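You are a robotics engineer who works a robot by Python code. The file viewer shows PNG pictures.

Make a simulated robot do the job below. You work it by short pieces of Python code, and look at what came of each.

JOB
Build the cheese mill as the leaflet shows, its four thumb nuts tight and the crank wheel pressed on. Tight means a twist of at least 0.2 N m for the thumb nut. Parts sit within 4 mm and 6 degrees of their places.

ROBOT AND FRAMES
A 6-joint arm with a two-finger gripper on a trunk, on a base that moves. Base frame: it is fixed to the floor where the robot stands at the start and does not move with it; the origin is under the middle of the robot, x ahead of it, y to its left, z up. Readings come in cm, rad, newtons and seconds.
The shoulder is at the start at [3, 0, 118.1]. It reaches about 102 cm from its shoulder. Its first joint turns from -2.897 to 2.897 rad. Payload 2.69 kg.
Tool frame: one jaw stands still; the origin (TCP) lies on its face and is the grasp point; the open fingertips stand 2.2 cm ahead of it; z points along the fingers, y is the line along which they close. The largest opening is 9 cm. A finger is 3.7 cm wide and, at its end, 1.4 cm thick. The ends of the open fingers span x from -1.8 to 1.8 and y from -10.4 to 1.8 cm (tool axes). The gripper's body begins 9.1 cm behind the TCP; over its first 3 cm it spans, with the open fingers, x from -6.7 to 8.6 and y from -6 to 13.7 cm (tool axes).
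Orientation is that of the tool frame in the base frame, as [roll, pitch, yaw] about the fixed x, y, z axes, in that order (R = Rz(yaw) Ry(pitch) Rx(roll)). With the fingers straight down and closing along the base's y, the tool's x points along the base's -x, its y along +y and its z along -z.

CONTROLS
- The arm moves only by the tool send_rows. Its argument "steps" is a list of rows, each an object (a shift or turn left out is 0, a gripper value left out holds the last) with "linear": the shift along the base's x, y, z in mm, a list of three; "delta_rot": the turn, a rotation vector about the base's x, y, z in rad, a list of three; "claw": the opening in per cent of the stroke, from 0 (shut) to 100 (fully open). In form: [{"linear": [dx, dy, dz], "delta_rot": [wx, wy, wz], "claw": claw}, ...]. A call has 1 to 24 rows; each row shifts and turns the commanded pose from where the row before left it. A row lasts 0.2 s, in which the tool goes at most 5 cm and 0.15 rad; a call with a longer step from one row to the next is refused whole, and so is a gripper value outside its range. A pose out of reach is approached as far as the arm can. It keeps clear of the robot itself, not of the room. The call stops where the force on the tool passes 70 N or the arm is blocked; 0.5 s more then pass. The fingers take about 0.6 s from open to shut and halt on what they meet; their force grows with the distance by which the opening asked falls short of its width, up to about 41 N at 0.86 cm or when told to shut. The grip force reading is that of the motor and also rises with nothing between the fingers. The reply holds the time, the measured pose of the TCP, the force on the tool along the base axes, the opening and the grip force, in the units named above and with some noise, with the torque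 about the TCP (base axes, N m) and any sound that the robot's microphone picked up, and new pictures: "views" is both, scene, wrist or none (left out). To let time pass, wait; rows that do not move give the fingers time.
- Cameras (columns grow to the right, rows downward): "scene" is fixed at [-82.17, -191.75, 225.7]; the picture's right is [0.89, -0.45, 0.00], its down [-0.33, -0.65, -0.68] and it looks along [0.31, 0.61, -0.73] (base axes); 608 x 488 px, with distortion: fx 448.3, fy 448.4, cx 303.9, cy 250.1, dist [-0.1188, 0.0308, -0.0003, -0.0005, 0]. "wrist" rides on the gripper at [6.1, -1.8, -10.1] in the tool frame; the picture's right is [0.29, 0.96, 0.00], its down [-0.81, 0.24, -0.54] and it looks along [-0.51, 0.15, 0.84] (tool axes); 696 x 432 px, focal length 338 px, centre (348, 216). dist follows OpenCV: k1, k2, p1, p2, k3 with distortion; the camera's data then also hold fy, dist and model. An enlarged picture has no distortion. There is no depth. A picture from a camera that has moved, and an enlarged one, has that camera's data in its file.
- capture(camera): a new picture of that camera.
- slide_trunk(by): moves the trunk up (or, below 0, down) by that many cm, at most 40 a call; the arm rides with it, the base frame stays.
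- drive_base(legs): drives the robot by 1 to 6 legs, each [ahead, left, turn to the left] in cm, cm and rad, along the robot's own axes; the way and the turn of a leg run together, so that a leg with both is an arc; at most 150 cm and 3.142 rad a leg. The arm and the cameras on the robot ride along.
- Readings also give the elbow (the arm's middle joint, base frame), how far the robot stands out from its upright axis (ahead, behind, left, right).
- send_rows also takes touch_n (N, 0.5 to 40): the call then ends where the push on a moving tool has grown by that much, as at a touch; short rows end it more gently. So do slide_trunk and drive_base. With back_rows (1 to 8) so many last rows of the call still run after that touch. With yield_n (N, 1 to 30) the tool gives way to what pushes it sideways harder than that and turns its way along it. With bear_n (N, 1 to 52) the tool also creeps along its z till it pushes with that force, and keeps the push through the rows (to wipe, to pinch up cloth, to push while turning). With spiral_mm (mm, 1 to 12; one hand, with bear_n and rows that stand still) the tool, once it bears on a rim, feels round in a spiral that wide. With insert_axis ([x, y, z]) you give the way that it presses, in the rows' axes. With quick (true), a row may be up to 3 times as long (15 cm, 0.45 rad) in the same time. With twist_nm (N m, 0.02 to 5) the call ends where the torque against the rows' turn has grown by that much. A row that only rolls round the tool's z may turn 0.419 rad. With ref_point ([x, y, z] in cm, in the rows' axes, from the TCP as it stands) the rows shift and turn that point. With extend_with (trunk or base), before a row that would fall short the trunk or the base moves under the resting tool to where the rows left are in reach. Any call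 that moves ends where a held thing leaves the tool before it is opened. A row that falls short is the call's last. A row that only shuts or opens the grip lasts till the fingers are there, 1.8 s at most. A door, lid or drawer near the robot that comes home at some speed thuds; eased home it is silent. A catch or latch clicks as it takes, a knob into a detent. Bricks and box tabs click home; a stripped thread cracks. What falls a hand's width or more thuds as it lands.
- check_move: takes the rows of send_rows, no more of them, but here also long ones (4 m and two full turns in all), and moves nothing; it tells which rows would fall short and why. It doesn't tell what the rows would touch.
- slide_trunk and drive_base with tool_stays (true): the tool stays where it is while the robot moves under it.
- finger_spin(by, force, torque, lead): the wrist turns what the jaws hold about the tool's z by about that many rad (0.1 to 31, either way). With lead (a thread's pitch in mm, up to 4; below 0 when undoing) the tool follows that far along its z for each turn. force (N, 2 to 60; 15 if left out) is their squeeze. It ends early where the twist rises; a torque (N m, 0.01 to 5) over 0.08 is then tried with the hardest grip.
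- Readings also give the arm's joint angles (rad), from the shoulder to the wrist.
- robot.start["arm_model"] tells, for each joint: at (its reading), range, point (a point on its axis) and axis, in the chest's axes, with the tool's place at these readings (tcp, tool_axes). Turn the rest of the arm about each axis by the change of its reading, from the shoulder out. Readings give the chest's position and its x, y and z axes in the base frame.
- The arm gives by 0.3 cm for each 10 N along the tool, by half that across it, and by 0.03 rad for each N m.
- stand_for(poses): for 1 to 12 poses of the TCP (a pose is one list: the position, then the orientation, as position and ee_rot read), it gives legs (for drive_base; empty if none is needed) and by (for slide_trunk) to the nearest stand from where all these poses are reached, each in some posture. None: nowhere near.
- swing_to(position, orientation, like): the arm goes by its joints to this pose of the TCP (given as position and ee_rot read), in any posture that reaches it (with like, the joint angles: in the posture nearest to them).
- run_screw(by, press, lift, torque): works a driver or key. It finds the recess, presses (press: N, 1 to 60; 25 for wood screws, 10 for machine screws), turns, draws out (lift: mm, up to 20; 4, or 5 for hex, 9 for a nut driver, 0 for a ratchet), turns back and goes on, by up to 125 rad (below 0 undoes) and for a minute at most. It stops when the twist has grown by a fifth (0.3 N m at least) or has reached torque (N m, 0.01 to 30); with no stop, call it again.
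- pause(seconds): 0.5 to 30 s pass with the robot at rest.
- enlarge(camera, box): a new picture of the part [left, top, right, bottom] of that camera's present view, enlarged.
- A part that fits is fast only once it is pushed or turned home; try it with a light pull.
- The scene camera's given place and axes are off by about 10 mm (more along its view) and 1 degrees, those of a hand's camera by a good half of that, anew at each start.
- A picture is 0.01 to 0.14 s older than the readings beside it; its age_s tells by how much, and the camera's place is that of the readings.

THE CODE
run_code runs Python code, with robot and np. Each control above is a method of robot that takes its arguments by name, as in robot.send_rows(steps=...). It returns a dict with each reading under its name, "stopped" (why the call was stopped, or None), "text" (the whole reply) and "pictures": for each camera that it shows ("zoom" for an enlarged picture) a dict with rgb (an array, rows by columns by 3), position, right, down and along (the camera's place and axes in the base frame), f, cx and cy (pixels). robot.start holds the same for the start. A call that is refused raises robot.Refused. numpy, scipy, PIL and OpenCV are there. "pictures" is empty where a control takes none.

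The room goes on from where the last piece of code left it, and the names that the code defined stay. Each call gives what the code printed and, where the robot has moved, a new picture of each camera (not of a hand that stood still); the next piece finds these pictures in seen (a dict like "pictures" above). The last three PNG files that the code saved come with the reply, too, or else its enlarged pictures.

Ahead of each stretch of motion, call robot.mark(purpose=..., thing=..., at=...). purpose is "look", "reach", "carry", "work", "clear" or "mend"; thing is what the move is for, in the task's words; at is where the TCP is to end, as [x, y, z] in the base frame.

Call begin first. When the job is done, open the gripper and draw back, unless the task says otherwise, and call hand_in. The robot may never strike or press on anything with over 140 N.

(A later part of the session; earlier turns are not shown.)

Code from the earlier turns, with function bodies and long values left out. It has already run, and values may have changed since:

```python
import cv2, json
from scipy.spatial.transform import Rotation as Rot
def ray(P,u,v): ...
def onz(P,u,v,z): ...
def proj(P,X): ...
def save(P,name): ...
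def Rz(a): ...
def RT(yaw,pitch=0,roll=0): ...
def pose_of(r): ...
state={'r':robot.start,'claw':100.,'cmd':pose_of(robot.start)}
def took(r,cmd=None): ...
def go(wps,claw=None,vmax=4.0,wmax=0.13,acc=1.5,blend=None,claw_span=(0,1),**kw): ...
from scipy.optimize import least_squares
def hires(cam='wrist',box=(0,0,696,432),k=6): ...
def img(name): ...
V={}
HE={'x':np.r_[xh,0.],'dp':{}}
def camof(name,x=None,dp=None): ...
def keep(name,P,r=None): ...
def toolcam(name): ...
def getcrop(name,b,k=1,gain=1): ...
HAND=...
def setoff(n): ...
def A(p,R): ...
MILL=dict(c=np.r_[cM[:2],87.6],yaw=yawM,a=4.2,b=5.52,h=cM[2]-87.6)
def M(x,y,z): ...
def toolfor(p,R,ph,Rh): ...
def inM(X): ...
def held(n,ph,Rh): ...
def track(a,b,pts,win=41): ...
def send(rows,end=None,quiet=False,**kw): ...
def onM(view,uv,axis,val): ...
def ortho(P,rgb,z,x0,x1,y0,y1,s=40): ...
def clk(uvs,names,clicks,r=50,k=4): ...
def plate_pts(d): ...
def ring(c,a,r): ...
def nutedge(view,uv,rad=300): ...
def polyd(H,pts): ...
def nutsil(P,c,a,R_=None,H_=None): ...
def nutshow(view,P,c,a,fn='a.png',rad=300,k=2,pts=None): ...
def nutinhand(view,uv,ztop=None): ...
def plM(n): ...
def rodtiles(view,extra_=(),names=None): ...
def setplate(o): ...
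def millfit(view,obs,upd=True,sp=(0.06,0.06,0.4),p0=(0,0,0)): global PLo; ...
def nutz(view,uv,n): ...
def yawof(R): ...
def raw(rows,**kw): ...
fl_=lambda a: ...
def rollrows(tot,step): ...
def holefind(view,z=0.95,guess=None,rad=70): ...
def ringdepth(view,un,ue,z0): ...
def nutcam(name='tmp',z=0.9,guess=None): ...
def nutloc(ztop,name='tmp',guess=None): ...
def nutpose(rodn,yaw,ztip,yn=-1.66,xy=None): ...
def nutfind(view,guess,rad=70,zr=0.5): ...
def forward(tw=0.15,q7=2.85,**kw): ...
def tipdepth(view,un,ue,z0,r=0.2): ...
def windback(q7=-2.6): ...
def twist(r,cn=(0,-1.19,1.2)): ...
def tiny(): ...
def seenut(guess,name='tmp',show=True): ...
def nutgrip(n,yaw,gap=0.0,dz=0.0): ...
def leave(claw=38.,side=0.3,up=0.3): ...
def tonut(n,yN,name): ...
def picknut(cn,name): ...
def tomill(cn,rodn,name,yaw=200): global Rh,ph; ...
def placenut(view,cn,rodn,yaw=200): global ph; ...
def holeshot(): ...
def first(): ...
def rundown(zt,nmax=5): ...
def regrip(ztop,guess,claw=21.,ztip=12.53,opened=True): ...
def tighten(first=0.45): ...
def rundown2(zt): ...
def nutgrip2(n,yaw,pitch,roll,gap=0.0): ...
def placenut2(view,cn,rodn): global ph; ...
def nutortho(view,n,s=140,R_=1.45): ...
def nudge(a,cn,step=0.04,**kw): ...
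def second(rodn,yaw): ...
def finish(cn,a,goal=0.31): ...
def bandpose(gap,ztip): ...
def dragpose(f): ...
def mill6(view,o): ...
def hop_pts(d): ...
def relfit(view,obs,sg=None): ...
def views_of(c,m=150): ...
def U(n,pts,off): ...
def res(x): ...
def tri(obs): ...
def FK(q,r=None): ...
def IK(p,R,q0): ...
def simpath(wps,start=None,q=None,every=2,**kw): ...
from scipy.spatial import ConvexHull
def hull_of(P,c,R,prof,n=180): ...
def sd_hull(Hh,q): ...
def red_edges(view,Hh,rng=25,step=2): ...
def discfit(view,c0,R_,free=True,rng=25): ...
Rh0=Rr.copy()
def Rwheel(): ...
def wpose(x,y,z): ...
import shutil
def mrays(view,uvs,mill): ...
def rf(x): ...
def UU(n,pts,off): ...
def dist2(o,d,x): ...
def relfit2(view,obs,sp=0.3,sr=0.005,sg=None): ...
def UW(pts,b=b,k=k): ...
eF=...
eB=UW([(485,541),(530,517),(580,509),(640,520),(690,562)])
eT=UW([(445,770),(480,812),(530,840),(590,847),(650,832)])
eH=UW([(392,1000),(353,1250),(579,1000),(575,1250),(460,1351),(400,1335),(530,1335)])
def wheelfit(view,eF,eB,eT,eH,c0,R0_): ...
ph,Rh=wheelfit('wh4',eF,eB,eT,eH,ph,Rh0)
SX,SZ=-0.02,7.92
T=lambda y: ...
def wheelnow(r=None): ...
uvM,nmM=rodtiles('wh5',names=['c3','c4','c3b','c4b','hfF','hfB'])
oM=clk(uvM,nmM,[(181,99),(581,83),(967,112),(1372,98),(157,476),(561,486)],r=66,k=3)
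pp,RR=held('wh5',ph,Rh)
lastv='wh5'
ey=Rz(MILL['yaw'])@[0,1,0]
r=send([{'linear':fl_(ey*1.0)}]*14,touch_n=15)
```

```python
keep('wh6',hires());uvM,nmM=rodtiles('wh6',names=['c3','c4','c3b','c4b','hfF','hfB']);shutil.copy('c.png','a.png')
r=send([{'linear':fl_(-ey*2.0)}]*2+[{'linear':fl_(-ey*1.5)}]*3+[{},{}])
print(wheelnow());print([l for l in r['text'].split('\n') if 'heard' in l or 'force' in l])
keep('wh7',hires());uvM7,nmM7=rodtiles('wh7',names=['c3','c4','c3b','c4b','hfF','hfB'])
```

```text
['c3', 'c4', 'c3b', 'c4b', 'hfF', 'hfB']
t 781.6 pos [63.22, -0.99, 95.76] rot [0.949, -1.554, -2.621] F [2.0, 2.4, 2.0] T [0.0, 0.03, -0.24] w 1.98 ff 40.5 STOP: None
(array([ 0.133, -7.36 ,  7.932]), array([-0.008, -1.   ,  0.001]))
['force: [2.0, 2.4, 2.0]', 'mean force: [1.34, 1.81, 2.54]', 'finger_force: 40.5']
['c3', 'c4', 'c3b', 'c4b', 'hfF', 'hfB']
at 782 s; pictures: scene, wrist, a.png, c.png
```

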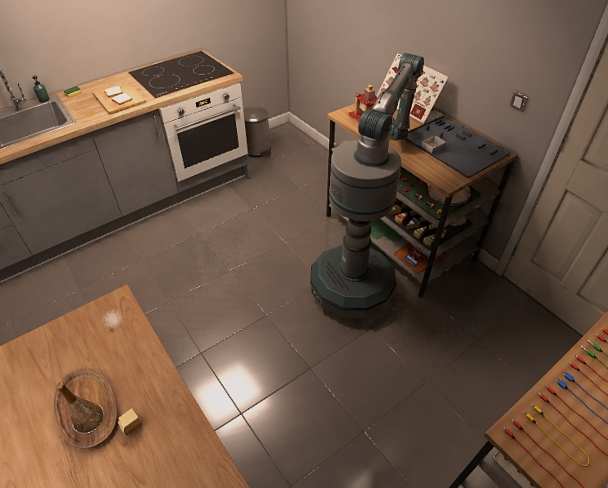

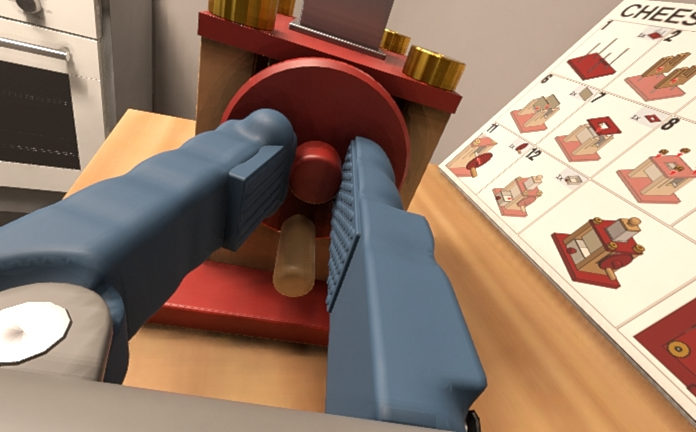

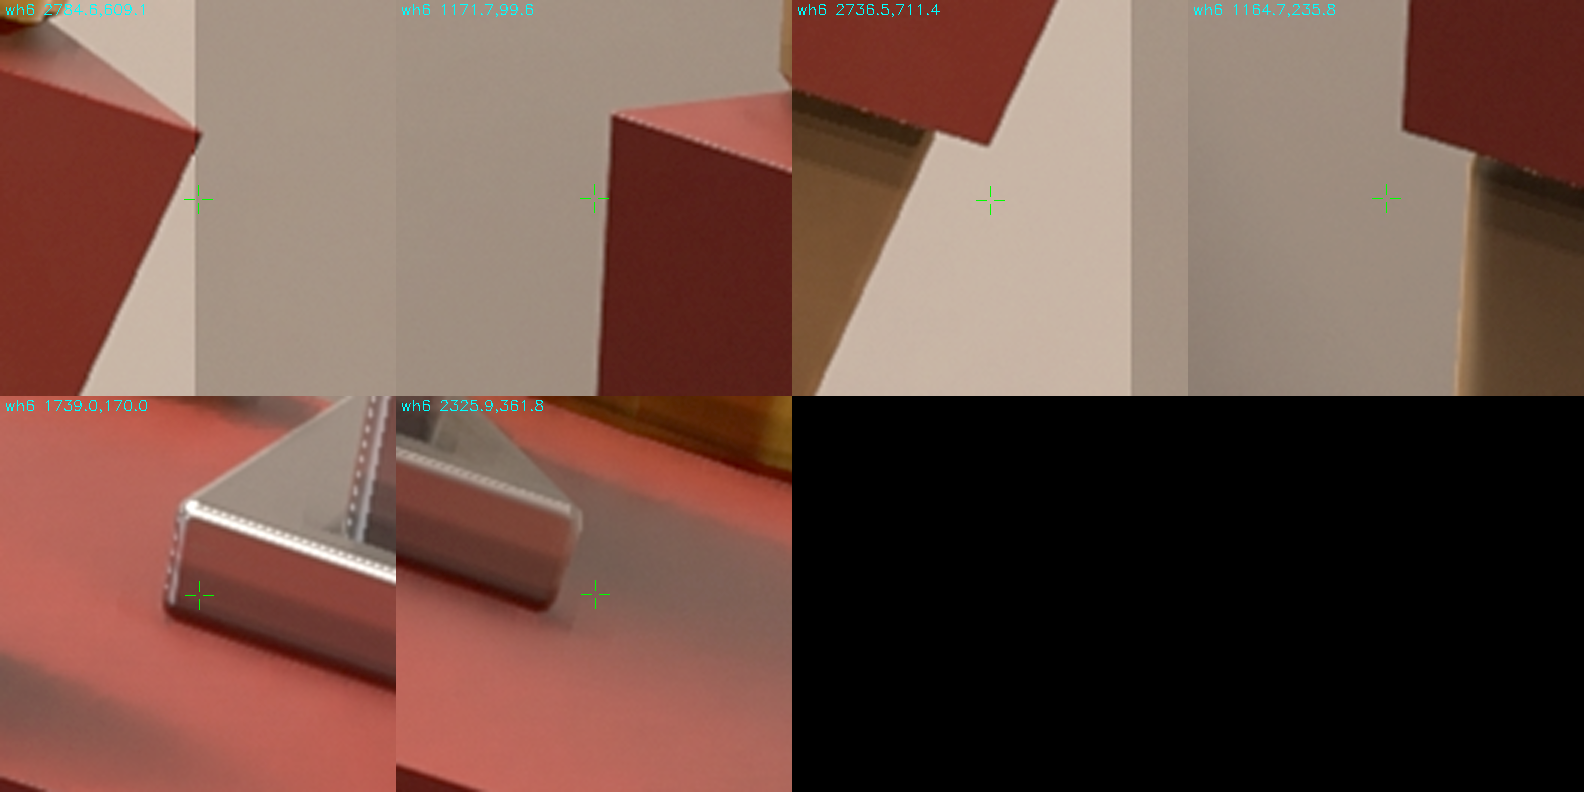

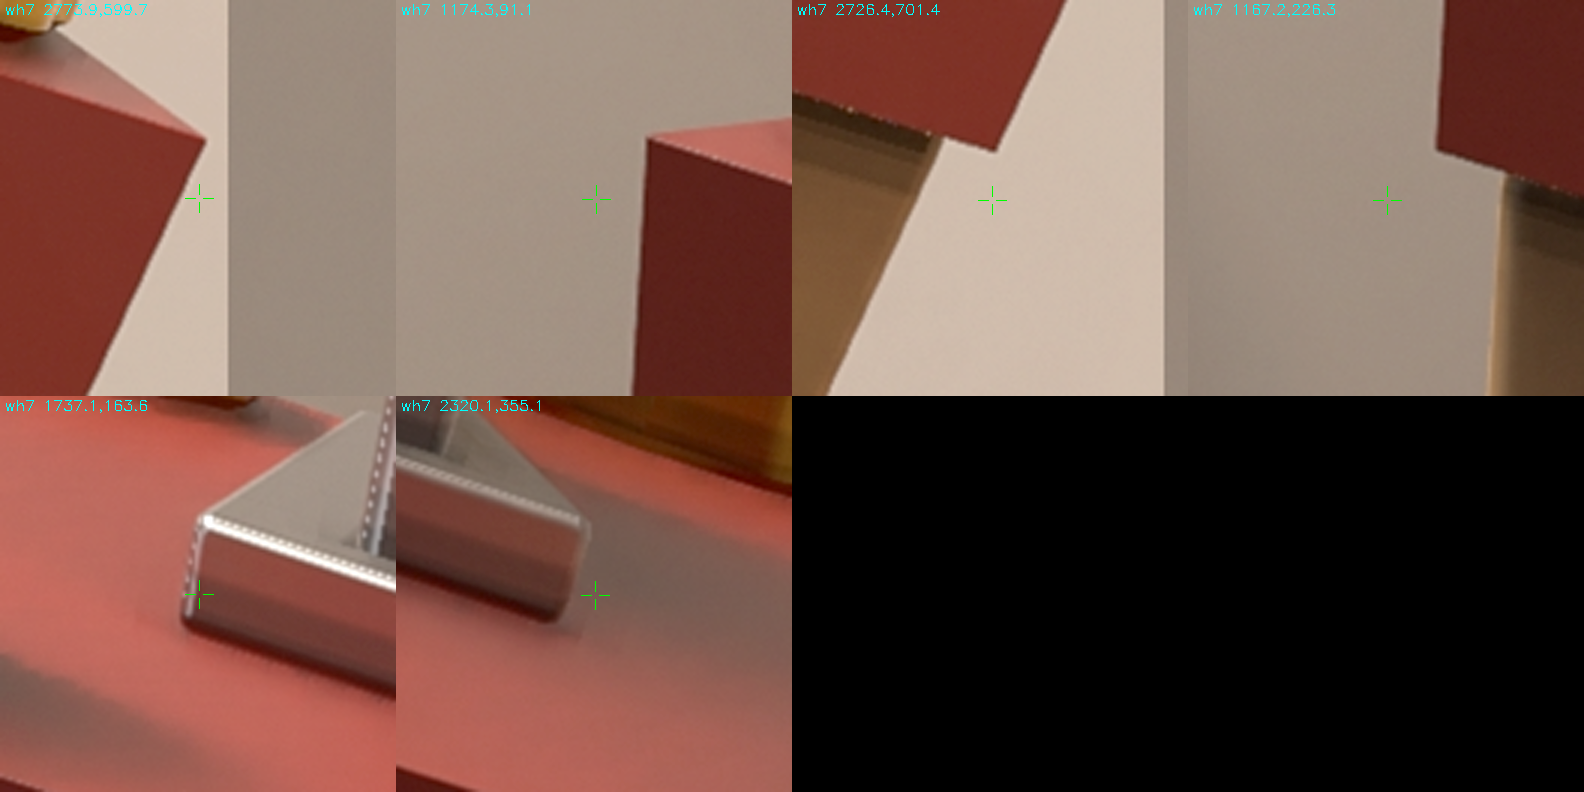

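```python
for v,uvx,cl in (('wh6',uvM,[(202,133),(611,114),(988,147),(1402,130),(181,503),(583,514)]),('wh7',uvM7,[(207,140),(646,137),(996,152),(1436,149),(197,517),(592,522)])):
    relfit2(v,clk(uvx,nmM,cl,r=66,k=3),sr=0.003,sg={'hfF':5,'hfB':5,'c3b':3,'c4b':3});pp,RR=held(v,ph,Rh);print('  wheel inner centre',inM(pp-0.8*RR[:,2]))
r=send([{'linear':fl_(-ey*1.0)}]*2+[{},{}])
print([l for l in r['text'].split('\n') if 'heard' in l or 'force' in l])
keep('wh8',hires())
pts=[np.array([2776,580.]),np.array([1191,70.]),np.array([2728,685.]),np.array([1183,210.]),np.array([1890,845.]),np.array([1880,400.]),np.array([1760,1780.])]
print(track('wh7','wh8',pts[:1]+pts[2:]));tiny()
```

```text
relfit [-0.3  0.1 -0.4  0.4  0.4 -1.4 -0.2 -1.3  1.7  1.8  1.1  1.4] [ 0.004 -0.124 -0.124 -0.002 -0.001 -0.002]
  wheel inner centre [-0.011 -7.118  7.951]
relfit [-0.3 -0.  -0.5  0.4  0.4 -1.2 -0.2 -1.2  1.9  1.7  1.1  1.6] [-0.049 -0.185 -0.101 -0.002 -0.001 -0.002]
  wheel inner centre [-0.022 -7.339  7.951]
t 782.5 pos [63.15, -1.11, 95.85] rot [0.922, -1.553, -2.593] F [1.8, 2.8, 2.7] T [0.05, 0.03, -0.2] w 1.98 ff 40.8 STOP: None
['force: [1.8, 2.8, 2.7]', 'mean force: [1.17, 2.22, 2.65]', 'finger_force: 40.8']
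[[-8.   -6.    0.54]
 [-7.   -6.    0.95]
 [ 6.   -3.    0.94]
 [ 0.    0.    0.9 ]
 [ 0.    0.    0.97]
 [ 1.    0.    0.93]]
at 783 s; pictures: scene, wrist, a.png
```

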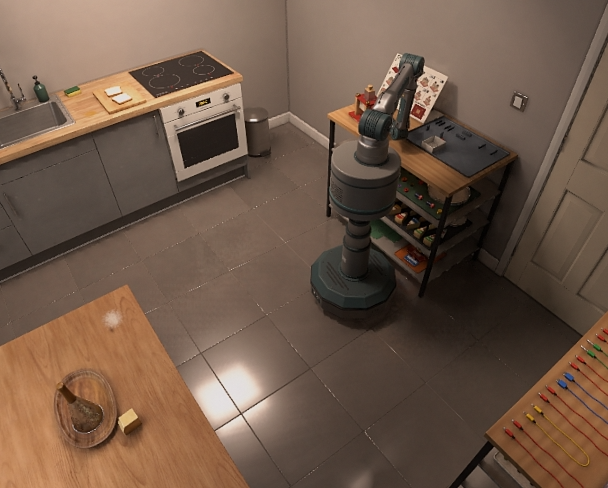

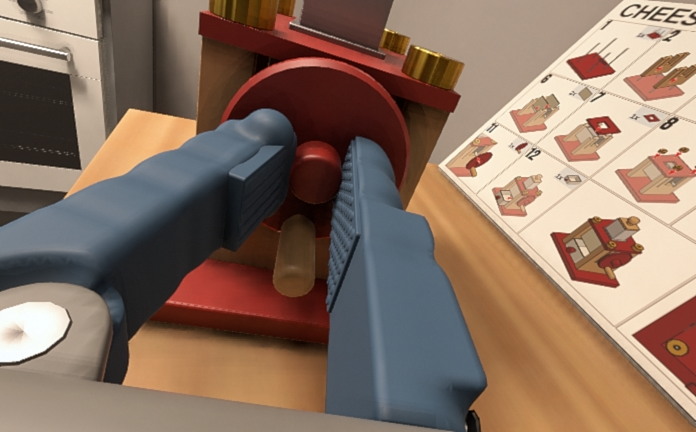

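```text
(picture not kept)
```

```python
r=send([{'linear':fl_(-ey*0.8)}]*5+[{},{}],touch_n=5)
print([l for l in r['text'].split('\n') if 'heard' in l or 'force' in l])
keep('wh9',hires())
print(track('wh7','wh9',pts[2:]));tiny()
```

```text
t 783.7 pos [63.13, -1.14, 95.88] rot [1.065, -1.556, -2.739] F [1.9, 2.8, -0.8] T [-0.07, 0.02, -0.21] w 1.98 ff 40.8 STOP: stopped in row 4: the force on the tool changed by as much as was asked; the commanded pose now lies on the row's line, as far along as the tool got
['force: [1.9, 2.8, -0.8]', 'finger_force: 40.8', "stopped in row 4: the force on the tool changed by as much as was asked; the commanded pose now lies on the row's line, as far along as the tool got"]
[[-7.   -5.    0.96]
 [ 9.   -1.    0.93]
 [ 0.    0.    0.87]
 [ 0.    0.    0.97]
 [ 2.    0.    0.92]]
at 784 s; pictures: scene, wrist, a.png
```

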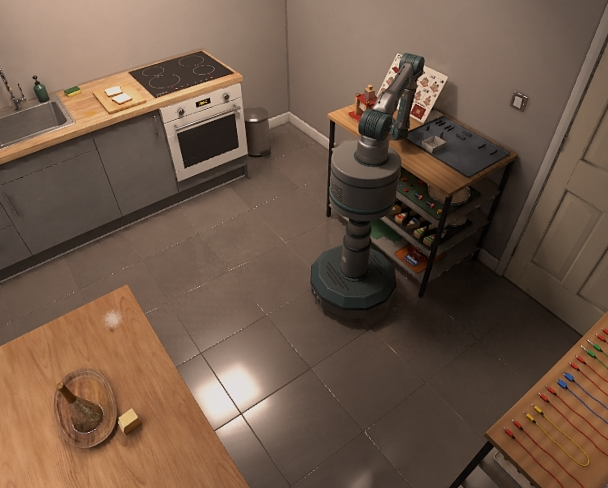

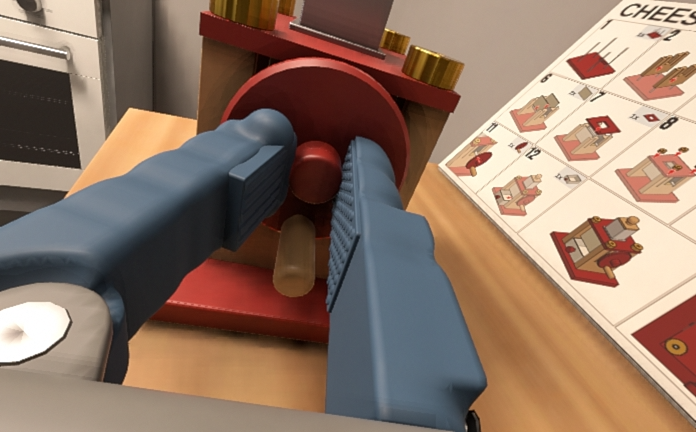

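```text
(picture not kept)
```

```python
b=[2900,1980,4000,2592];im=getcrop('wh1',b,1.5,1.0);save(im,'a.png')
b2=[1020,1570,1520,1900];save(getcrop('pu4',[820,1600,1500,2050],2.2,1.0),'b.png')
```

```text
at 784 s; pictures: a.png, b.png
```

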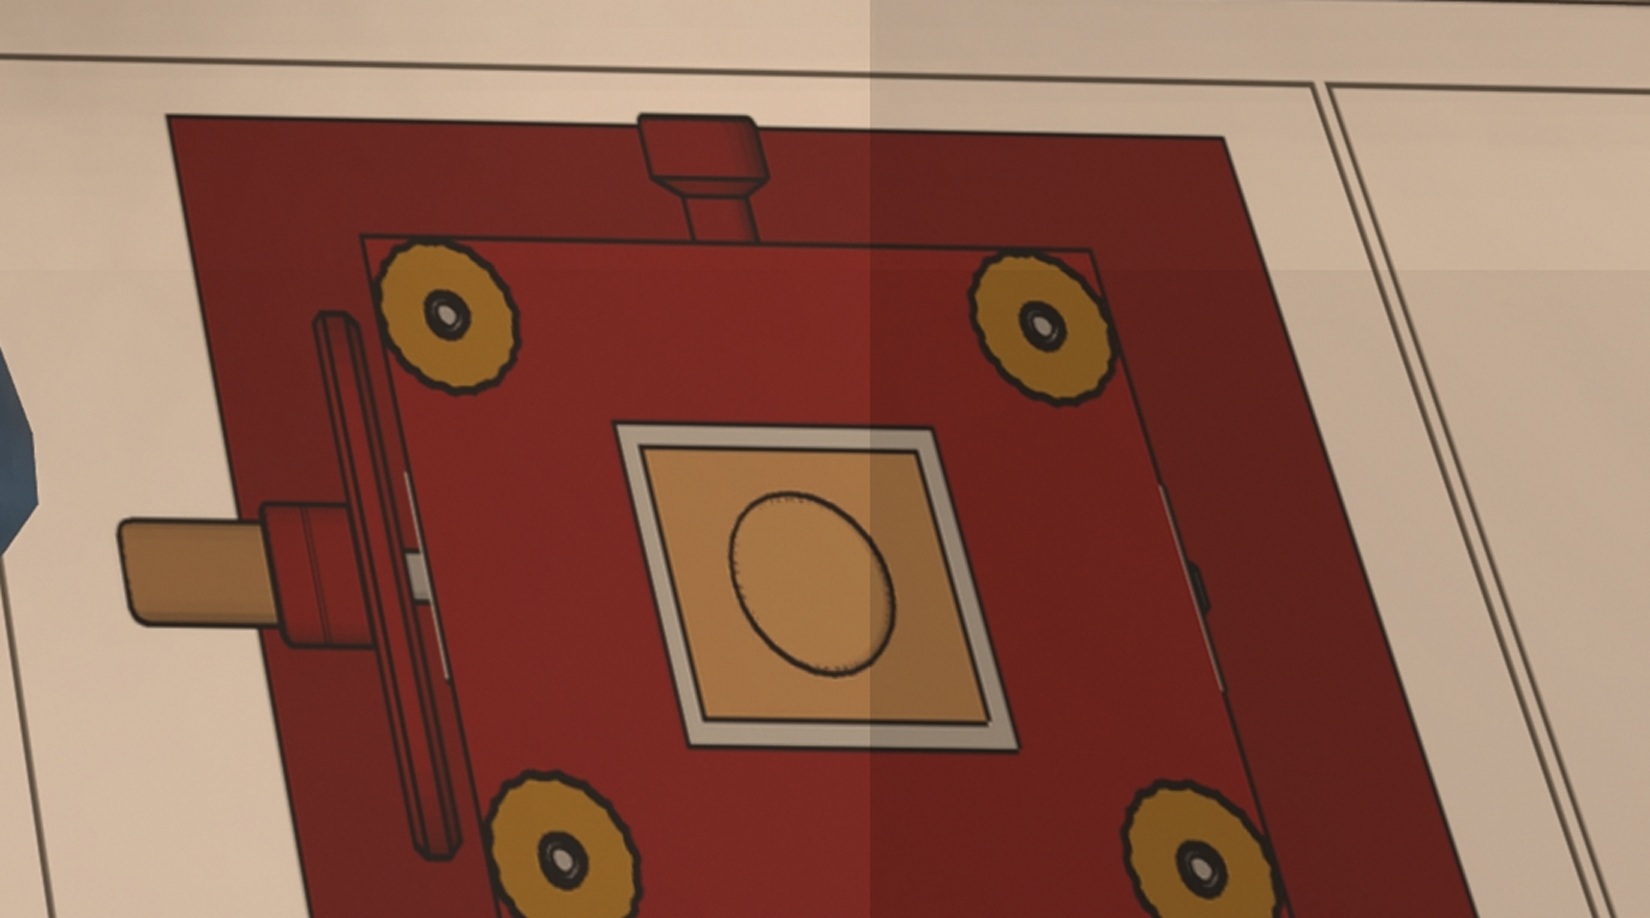

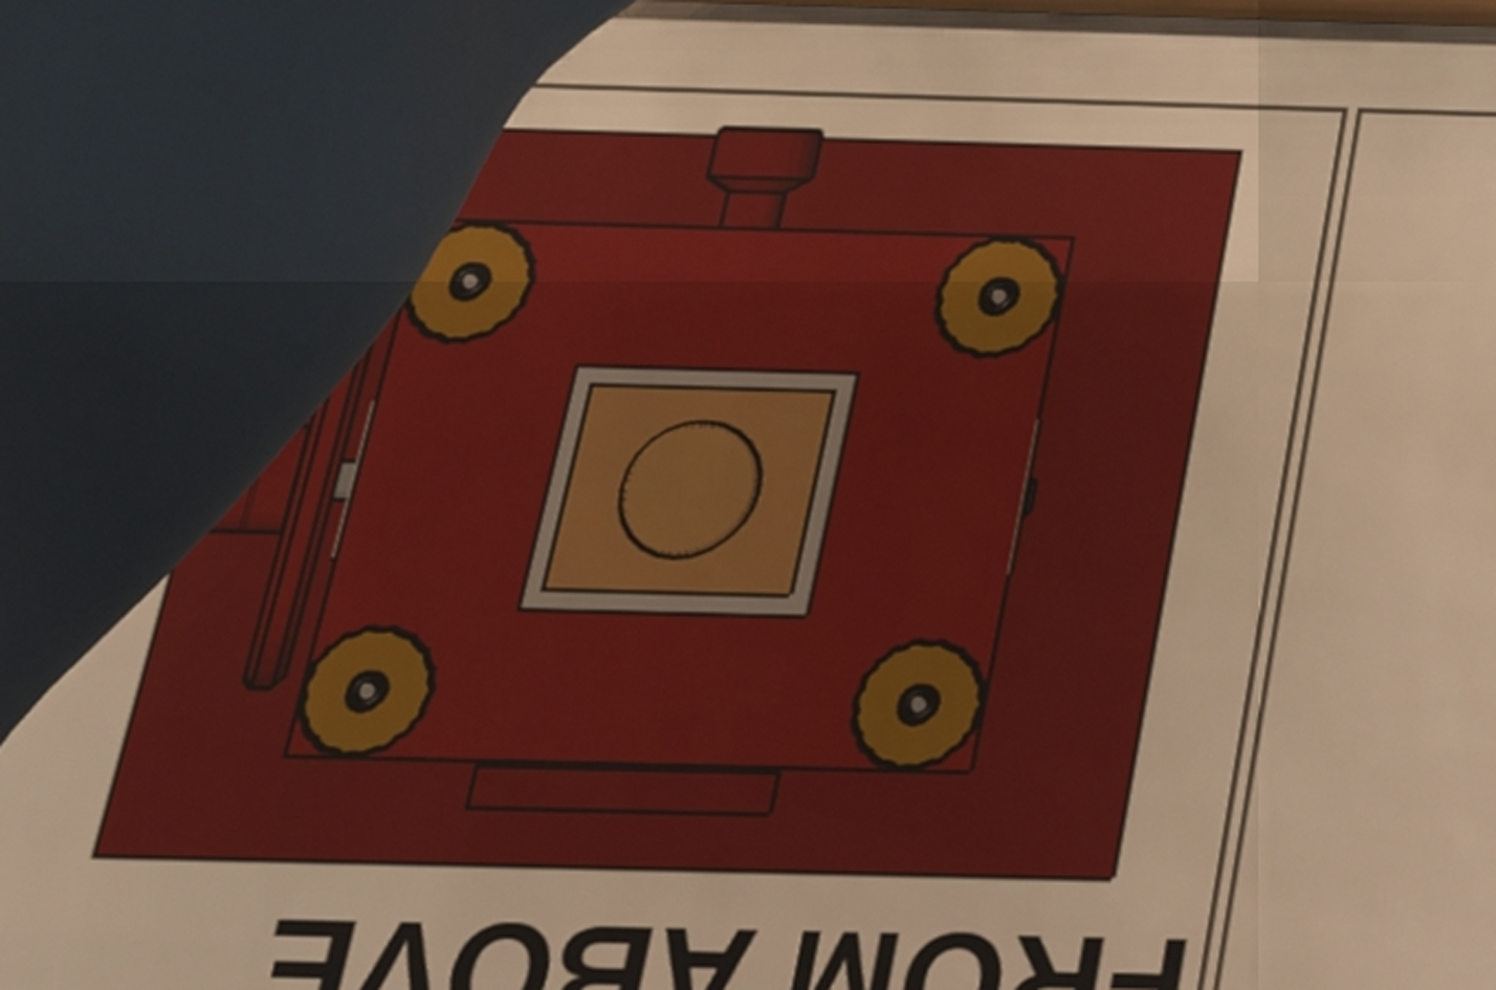

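```python
Hl=cv2.getPerspectiveTransform(np.float32([(447,315),(1042,327),(562,860),(1201,868)]),np.float32([(-4.2,-5.5),(-4.2,5.5),(4.2,-5.5),(4.2,5.5)]))
for k_,u in dict(inner=(408,576),outer=(361,576),hubend=(272,575),knob=(697,116),knobback=(710,179),neck=(715,196),shaftL=(1203,588),plate=(361,236),base=(167,115),base2=(1223,138)).items(): print(k_,cv2.perspectiveTransform(np.float32([[u]]),Hl)[0,0])
cD=np.array([80,-34,88.5]);L=views_of(cD,150);print(L)
ims=[]
for n,u,dist,el,az in L:
    r_=int(10*V[n]['f']/dist);I_=img(n);x,y=int(u[0])-r_,int(u[1])-r_;pad=np.zeros((2*r_,2*r_,3),np.uint8);x0,y0=max(x,0),max(y,0);sub=I_[y0:y+2*r_,x0:x+2*r_];pad[y0-y:y0-y+sub.shape[0],x0-x:x0-x+sub.shape[1]]=sub
    t=cv2.resize(pad,(300,300),interpolation=cv2.INTER_AREA);cv2.putText(t,n,(4,16),0,0.6,(0,255,255),1);ims.append(t)
while len(ims)%5: ims.append(np.zeros_like(ims[0]))
save(np.vstack([np.hstack(ims[i:i+5]) for i in range(0,len(ims),5)]),'b.png')
```

```text
inner [ 0.001 -7.168]
outer [ 0.013 -8.   ]
hubend [ 0.02  -9.568]
knob [-7.715  0.058]
knobback [-6.612  0.003]
neck [-6.319  0.016]
shaftL [-0.016  7.027]
plate [-5.5   -6.789]
base [-7.518 -9.986]
base2 [-7.539 10.076]
[('tray1', array([2354.,  320.]), 42.2, 68, 46), ('tray2', array([2356.,  319.]), 42.1, 68, 46), ('m1', array([350., 684.]), 57.2, 39, -49), ('pa1', array([3607., 1392.]), 29.6, 40, 168), ('pb1', array([4026., 1507.]), 34.2, 34, 173), ('tp1', array([3541., 1019.]), 22.6, 43, 84), ('tp2', array([3223., 1298.]), 20.1, 34, 84), ('tp3', array([2927., 1111.]), 21.9, 40, 84), ('n1a', array([3056., 2029.]), 25.6, 33, 136), ('n1e', array([2223., 2350.]), 52.6, 29, -72), ('n1h', array([2694., 2303.]), 51.6, 29, -74), ('n1i', array([2766., 2310.]), 51.0, 29, -76), ('pu1', array([3921., 1386.]), 34.1, 37, 86),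 ('wh1', array([472., 892.]), 20.2, 47, -53), ('wh2', array([ 199., 1065.]), 18.2, 42, -52), ('wh3', array([ 200., 1060.]), 18.2, 42, -52)]
at 784 s; pictures: b.png
```

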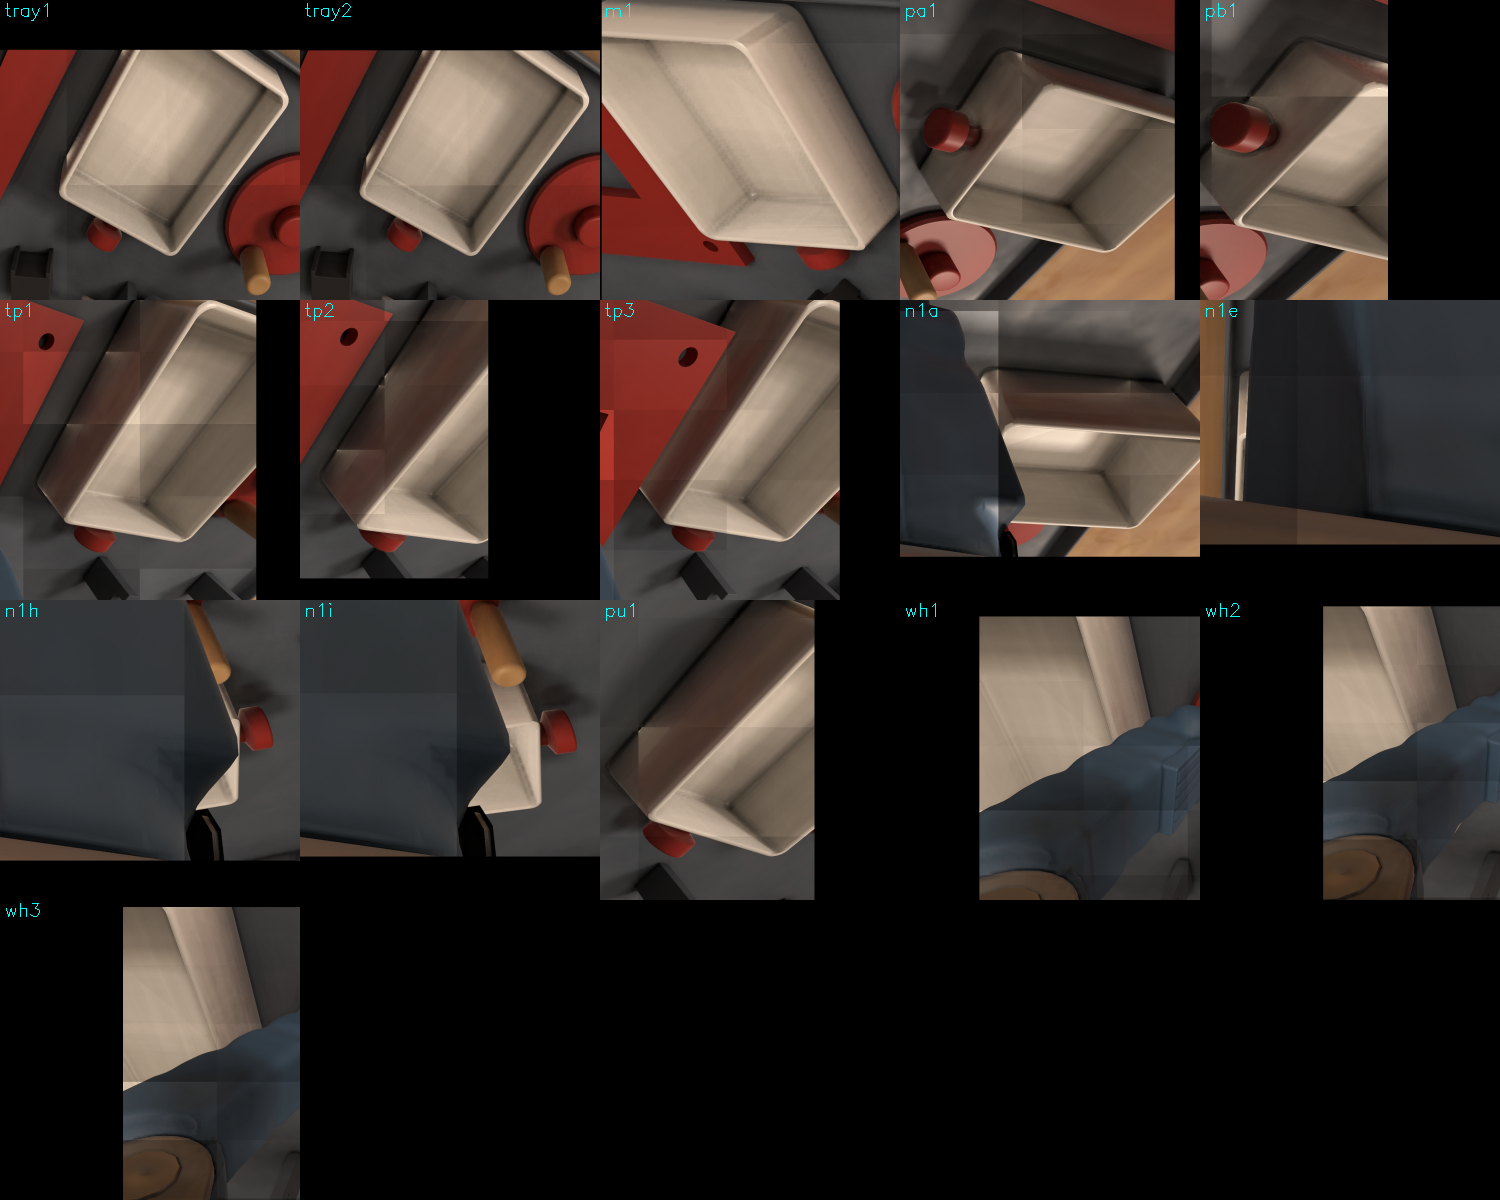

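```python
WB={};ims=[]
for n,u,dist,el,az in L:
    if n not in ('tray1','pa1','tp1','n1a'): continue
    r_=int(10.5*V[n]['f']/dist);x,y=int(u[0])-r_,int(u[1])-r_;x=min(max(x,0),img(n).shape[1]-2*r_);y=min(max(y,0),img(n).shape[0]-2*r_)
    WB[n]=([x,y,x+2*r_,y+2*r_],780/(2*r_));ims.append(getcrop(n,*WB[n],1.3)[:780,:780])
save(np.vstack([np.hstack(ims[:2]),np.hstack(ims[2:])]),'a.png');print(WB)
```

```text
{'tray1': ([1851, 0, 2857, 1006], 0.7753479125248509), 'pa1': ([2740, 674, 4176, 2110], 0.5431754874651811), 'tp1': ([2296, 79, 4176, 1959], 0.4148936170212766), 'n1a': ([2226, 932, 3886, 2592], 0.46987951807228917)}
at 784 s; pictures: a.png
```

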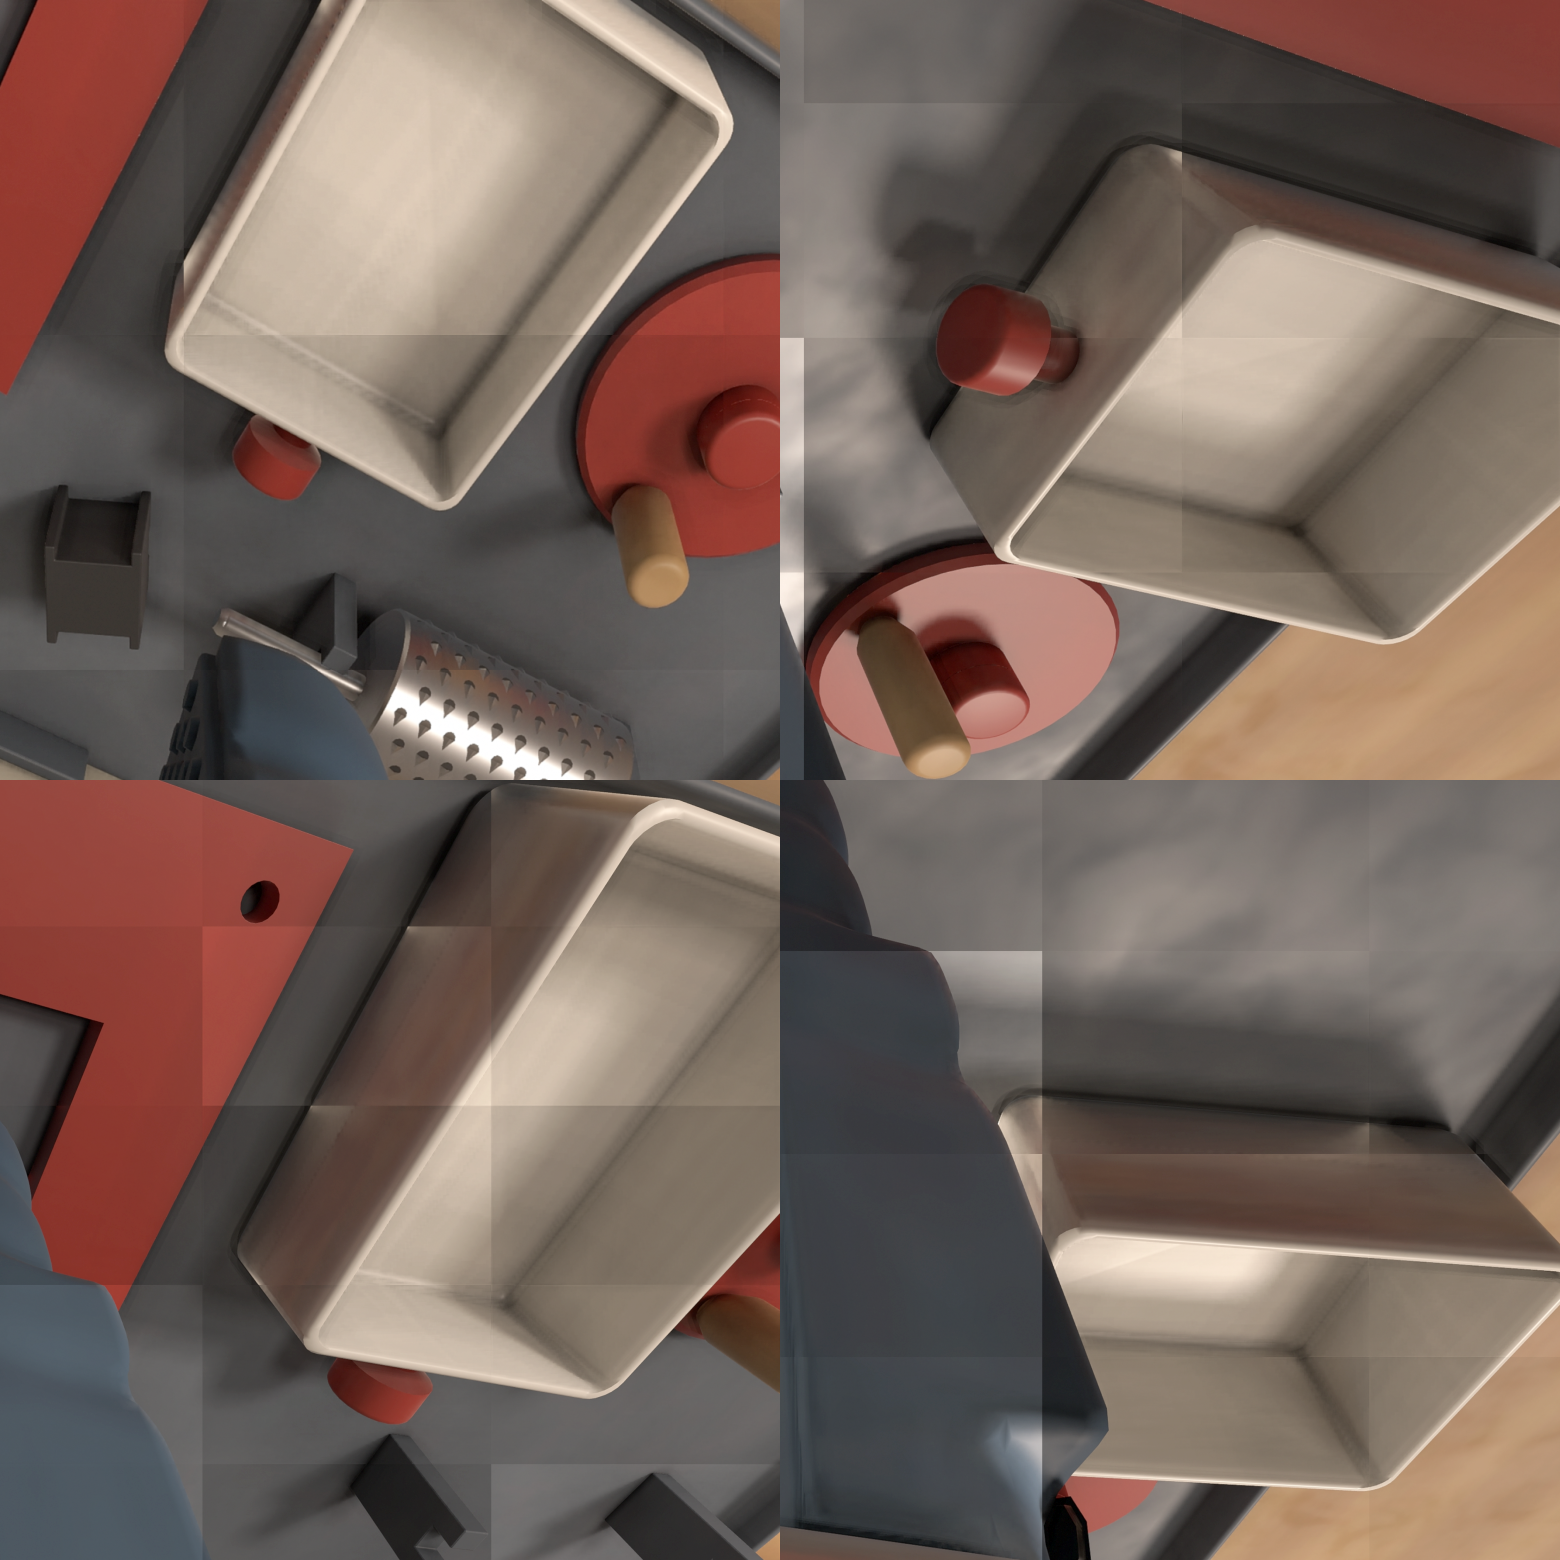

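```python
DS={'tray1':U('tray1',[(190,378),(425,505),(465,497),(724,150),(690,42),(183,258),(315,0)],np.array([0,0])),
'pa1':U('pa1',[(1030,285),(1110,165),(1185,153),(1555,262),(1020,564),(1370,641),(1420,630),(1558,508)],np.array([780,0])),
'tp1':U('tp1',[(245,1225),(475,810),(340,1357),(580,1397),(620,1385),(778,1216)],np.array([0,780])),
'n1a':U('n1a',[(1060,1098),(1420,1127),(1090,1476),(1350,1490),(1400,1474),(1558,1305)],np.array([780,780])),
'wh1':[np.array([380/0.38,0]),np.array([433/0.38,250/0.38])]}
def boxpts(Ld,Wd,Hd,rc=0.5,rb=0.12):
    out=[]
    for sx,sy,a0 in ((1,1,0),(-1,1,90),(-1,-1,180),(1,-1,270)):
        for a in np.radians(a0+np.arange(0,91,15)):
            for ins,z in ((rb,0),(0,rb),(0,Hd-0.08),(0.08,Hd)):
                out.append([sx*(Ld/2-rc)+(rc-ins)*np.cos(a),sy*(Wd/2-rc)+(rc-ins)*np.sin(a),z])
    return np.array(out)
def boxhull(P,c,R,d): uv=proj(P,c+boxpts(*d)@R.T);return uv[ConvexHull(uv).vertices]
def f(x): return np.concatenate([sd_hull(boxhull(camof(n),np.r_[x[:2],86.28],Rz(x[2]),x[3:]),np.array(DS[n])) for n in DS])
s=least_squares(f,[79,-34,9,10.6,8.4,4],loss='soft_l1',f_scale=3);print(s.x,s.fun.round(1));xD=s.x
cD=np.r_[xD[:2],86.28];yD=xD[2];dD=xD[3:]
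o,d=ray(camof('pa1'),*U('pa1',[(968,337)],np.array([780,0]))[0]);o=Rz(yD).T@(o-cD);d=Rz(yD).T@d;print('knob end',o+d*(0-o[1])/d[1])
for nm_,u in (('holder1 foot',(395,1435)),('holder1 foot2',(353,1488)),('holder2 foot',(655,1474))):
    X=onz(camof('tp1'),*U('tp1',[u],np.array([0,780]))[0],86.27);print(nm_,X,Rz(yD).T@(X-cD))
o1=tri([('tp1',U('tp1',[(472,1530)],np.array([0,780]))[0]),('tray1',U('tray1',[(357,655)],np.array([0,0]))[0])]);print('holder top',o1)
ims=[]
for n in ('wh1','pu1','ho1'):
    P=camof(n);ims.append(ortho(P,img(n),86.3,70,104,-46,-14,s=18)[0])
save(np.hstack(ims),'a.png')
```

```text
[ 78.921 -33.82    9.514  10.944   8.499   4.003] [  1.2  -0.2   6.2   6.6   0.6   2.8   7.1  -0.3   1.1  -1.2   5.8   0.8  -0.1  -5.3  -3.8   2.  -11.1  -0.3  -0.9  -2.3   0.5  -3.5  -1.1   1.    0.9   3.9
   0.7  -0.4  -3.7]
knob end [7.781 0.    2.398]
holder1 foot [ 88.573 -27.984  86.27 ] [10.485  4.16  -0.01 ]
holder1 foot2 [ 90.954 -27.63   86.27 ] [12.891  4.116 -0.01 ]
holder2 foot [ 86.89  -17.781  86.27 ] [10.511 14.501 -0.01 ]
holder top [ 88.794 -27.197  89.479]
at 784 s; pictures: a.png
```

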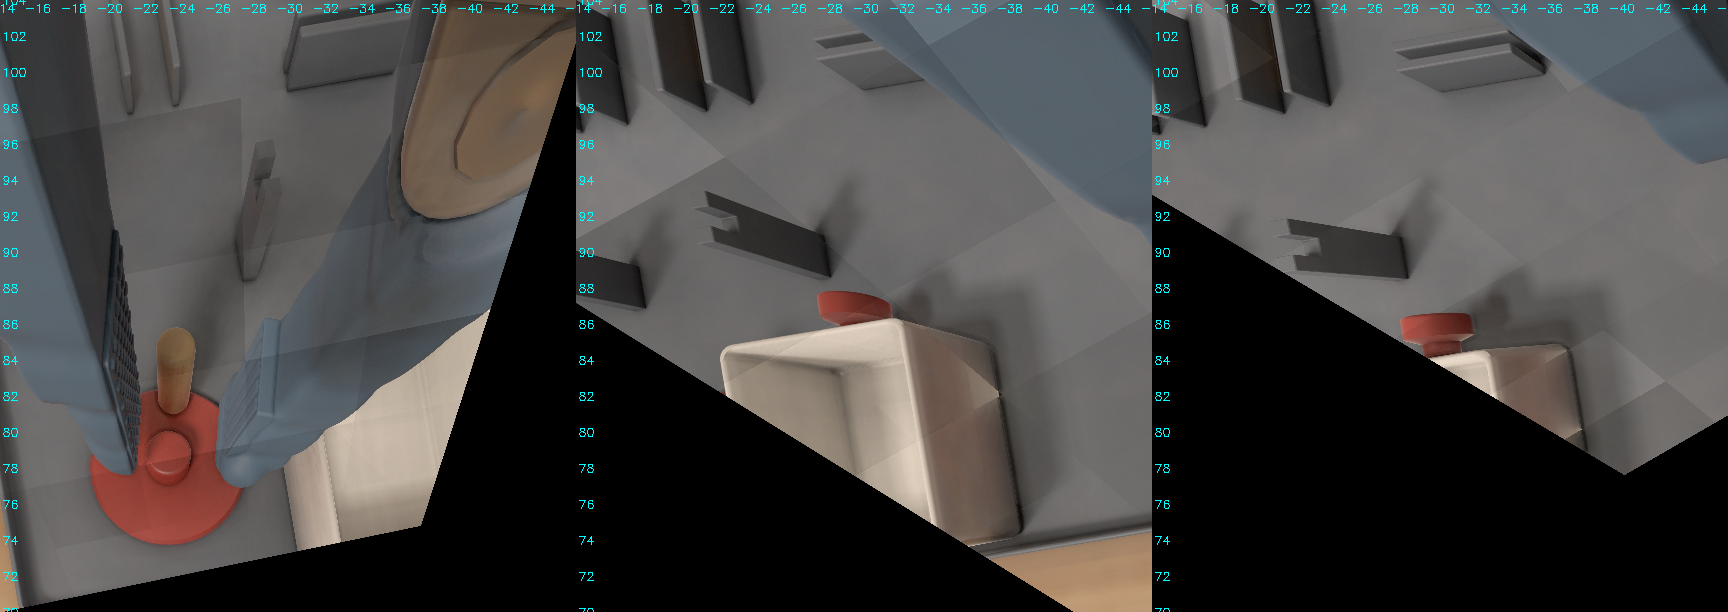

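```python
TH=25.;X0,Z0=2.45,3.55
Rg=RT(yD,-TH);pgD=cD+Rz(yD)@[X0,dD[1]/2+0.08,Z0];print(pgD)
phD=Rg.T@(cD+Rz(yD)@[0,0.08,0]-pgD);RhD=Rg.T@Rz(yD)
def dpose(x,y,z,yaw=0): return toolfor(M(x,y,z),Rz(MILL['yaw']+180+yaw),phD,RhD)
def boxd(X,c,R,h):
    q=np.abs((X-c)@R)-h;return (np.linalg.norm(np.maximum(q,0),axis=1)+np.minimum(q.max(1),0)).min()
Rm=Rz(MILL['yaw'])
OB={'base':(M(0,0,-0.9),Rm,np.array([7.5,10,.9])),'frR':(M(0,-5.58,6.7),Rm,np.array([5.5,1.0,6.7])),'frL':(M(0,5.43,6.7),Rm,np.array([5.5,1.0,6.7])),'plate':(M(0,0,12.4),Rm,np.array([5.5,6.8,1.0])),
'panel':(M(0,0,8),Rm,np.array([3.3,5,3.4])),'hop':(M(0,0,16.5),Rm,np.array([2.5,2.9,4.5])),'disc':(M(0,-7.6,7.93),Rm,np.array([4.2,.4,4.2])),'handle':(M(0,-10.1,4.73),Rm,np.array([.8,2.1,.8])),
'holder':(cD+Rz(yD)@[11.7,4.5,1.7],Rz(yD),np.array([1.3,.5,1.7])),'holder2':(cD+Rz(yD)@[11.7,14.8,1.7],Rz(yD),np.array([1.3,.5,1.7])),'drawer':(cD+[0,0,2],Rz(yD),np.r_[dD[:2]/2,2])}
DP=np.array([[x,y,z] for x in np.linspace(-5.5,5.5,12) for y in np.linspace(-4.25,4.25,9) for z in (0,2,4)]+[[7.8,0,2.4]])
def clear(path,held_=False,skip=()):
    best={}
    for i,(p,R) in enumerate(path):
        for tag,X in (('hand',p+HAND@R.T),)+((('drawer',p+(phD+DP@RhD.T)@R.T),) if held_ else ()):
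            for k_,o_ in OB.items():
                if k_ in skip: continue
                d=boxd(X,*o_)
                if d<best.get((tag,k_),(9,))[0]: best[(tag,k_)]=(round(float(d),1),i)
    print({k_:v for k_,v in best.items() if v[0]<4})
p0,R0_=state['cmd'];phov=pgD+[0,0,4.3]
wA=[(p0-ey*5.5+[0,0,0.8],R0_),(np.array([69,-15,101.]),RT(-50,-60)),(phov+[0,0,3.5],Rg),(phov,Rg)]
q,path=simpath(wA,every=3,blend=3);clear(path)
wB=[(pgD+[0,0,7],Rg),(np.array([62,-21,97.]),RT(95,-TH)),dpose(-14,-12,3.0,-12),dpose(-13,-0.07,1.2),dpose(-12,-0.07,0.3),dpose(-6,-0.07,0.2)]
q,_=IK(pgD,Rg,q);q,path=simpath(wB,start=(pgD,Rg),q=q,every=3,blend=3);clear(path,True,('drawer',))
```

```text
[ 80.621 -29.145  89.83 ]
0 [63.1 -1.9 95.9] [-0.5   1.1   0.    2.21  2.15  1.69 -0.15] dq 0.02 wrist [ 61.  -25.6  95.4] low hand [ 67.5 -21.2  88.9]
3 [64.  -8.  97.4] [-0.3   1.    0.    2.23  1.83  1.52 -0.13] dq 0.15 wrist [ 65.1 -31.8  99.1] low hand [ 70.7 -17.8  91.6]
6 [ 66.4 -11.4  99.1] [-0.22  0.86  0.    2.06  1.39  1.32  0.16] dq 0.15 wrist [ 74.1 -32.8 105.9] low hand [ 76.1 -19.6  95.8]
9 [ 68.8 -14.7 100.8] [-0.22  0.8   0.    1.85  0.95  1.32  0.44] dq 0.14 wrist [ 81.7 -31.1 112.3] low hand [ 68.2 -13.9  98.1]
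12 [ 72.3 -19.  100. ] [-0.22  0.83  0.    1.65  0.64  1.37  0.4 ] dq 0.10 wrist [ 87.1 -29.9 115.2] low hand [ 72.  -18.6  97.2]
15 [ 75.9 -23.4  99. ] [-0.23  0.85  0.    1.53  0.36  1.37  0.27] dq 0.09 wrist [ 90.1 -28.6 117.4] low hand [ 76.  -23.2  96.1]
18 [ 79.6 -27.8  97.9] [-0.24  0.85  0.    1.49  0.11  1.29  0.11] dq 0.08 wrist [ 90.7 -27.6 118.9] low hand [ 80.1 -27.7  95.1]
21 [ 80.6 -29.1  94.1] [-0.24  0.9   0.    1.49  0.04  1.19  0.06] dq 0.01 wrist [ 90.5 -27.5 115.7] low hand [ 81.4 -29.   91.4]
{('hand', 'frR'): (2.4, 0), ('hand', 'plate'): (2.6, 0), ('hand', 'disc'): (1.0, 0), ('hand', 'handle'): (0.8, 0), ('hand', 'drawer'): (1.1, 21)}
0 [ 80.6 -29.1  90.7] [-0.24  0.95  0.    1.48  0.04  1.14  0.05] dq 0.02 wrist [ 90.5 -27.5 112.3] low hand [ 81.4 -29.   87.9]
3 [ 78.9 -28.4  96.8] [-0.28  0.82  0.    1.55 -0.    1.2  -0.01] dq 0.07 wrist [ 88.6 -25.4 118.4] low hand [ 79.7 -28.2  94.1]
6 [ 74.1 -26.3  96.9] [-0.41  0.74  0.    1.72 -0.13  1.1  -0.19] dq 0.06 wrist [ 81.9 -19.9 118.5] low hand [ 74.7 -25.8  94.1]
9 [ 69.3 -24.2  96.9] [-0.55  0.66  0.    1.9  -0.25  0.98 -0.34] dq 0.06 wrist [ 74.1 -15.3 118.5] low hand [ 69.6 -23.5  94.2]
12 [ 64.4 -22.1  97. ] [-0.71  0.59  0.    2.06 -0.39  0.86 -0.44] dq 0.05 wrist [ 65.5 -12.1 118.5] low hand [ 64.5 -21.3  94.2]
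15 [ 59.3 -18.6  96.6] [-0.9   0.54  0.    2.18 -0.53  0.75 -0.5 ] dq 0.07 wrist [ 56.5  -8.9 118.1] low hand [ 59.1 -17.9  93.8]
18 [ 53.9 -13.7  95.7] [-1.12  0.54  0.    2.25 -0.66  0.67 -0.53] dq 0.07 wrist [ 47.6  -5.8 117.3] low hand [ 53.4 -13.1  92.9]
21 [48.4 -8.8 94.8] [-1.32  0.55  0.    2.27 -0.81  0.6  -0.57] dq 0.06 wrist [ 39.7  -3.9 116.4] low hand [47.8 -8.5 92.1]
24 [45.5 -1.8 93.7] [-1.43  0.61  0.    2.18 -0.91  0.57 -0.69] dq 0.08 wrist [ 35.6   0.1 115.2] low hand [44.8 -1.6 90.9]
27 [50.8  5.6 91.5] [-1.35  0.74  0.    1.96 -0.92  0.55 -0.92] dq 0.07 wrist [ 40.7   6.  113.1] low hand [50.   5.6 88.7]
29 [54.1  5.4 91.4] [-1.28  0.75  0.    1.94 -0.93  0.54 -0.97] dq 0.02 wrist [ 44.    5.8 113. ] low hand [53.3  5.4 88.7]
{('drawer', 'handle'): (3.1, 21), ('hand', 'frR'): (0.3, 29), ('hand', 'plate'): (1.6, 29), ('hand', 'disc'): (2.3, 29), ('drawer', 'base'): (0.2, 28), ('drawer', 'frR'): (0.3, 29), ('drawer', 'disc'): (2.9, 29), ('drawer', 'panel'): (0.4, 29), ('hand', 'base'): (1.6, 29), ('drawer', 'frL'): (0.2, 27), ('hand', 'hop'): (2.0, 29), ('hand', 'panel'): (3.3, 29)}
at 784 s; pictures: none, as the robot has not moved
```

```python
took(state['r'])
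r=raw([{'linear':fl_(ey*1.7)}]*2)
print(track('wh7',keep('wh10',hires(box=(116,0,580,216)))['name'],[]) if False else '')
keep('wh10',hires());print(track('wh7','wh10',pts[2:]));tiny()
```

```text
t 784.5 pos [63.2, -0.99, 95.75] rot [0.942, -1.553, -2.615] F [1.5, -1.3, 2.9] T [-0.01, -0.01, -0.21] w 1.98 ff 40.6 STOP: None
   q7 -0.145 {}

[[ 1.    3.    0.95]
 [-1.    2.    0.94]
 [ 0.    0.    0.89]
 [ 1.    0.    0.97]
 [-1.    0.    0.93]]
at 784 s; pictures: scene, wrist, a.png
```

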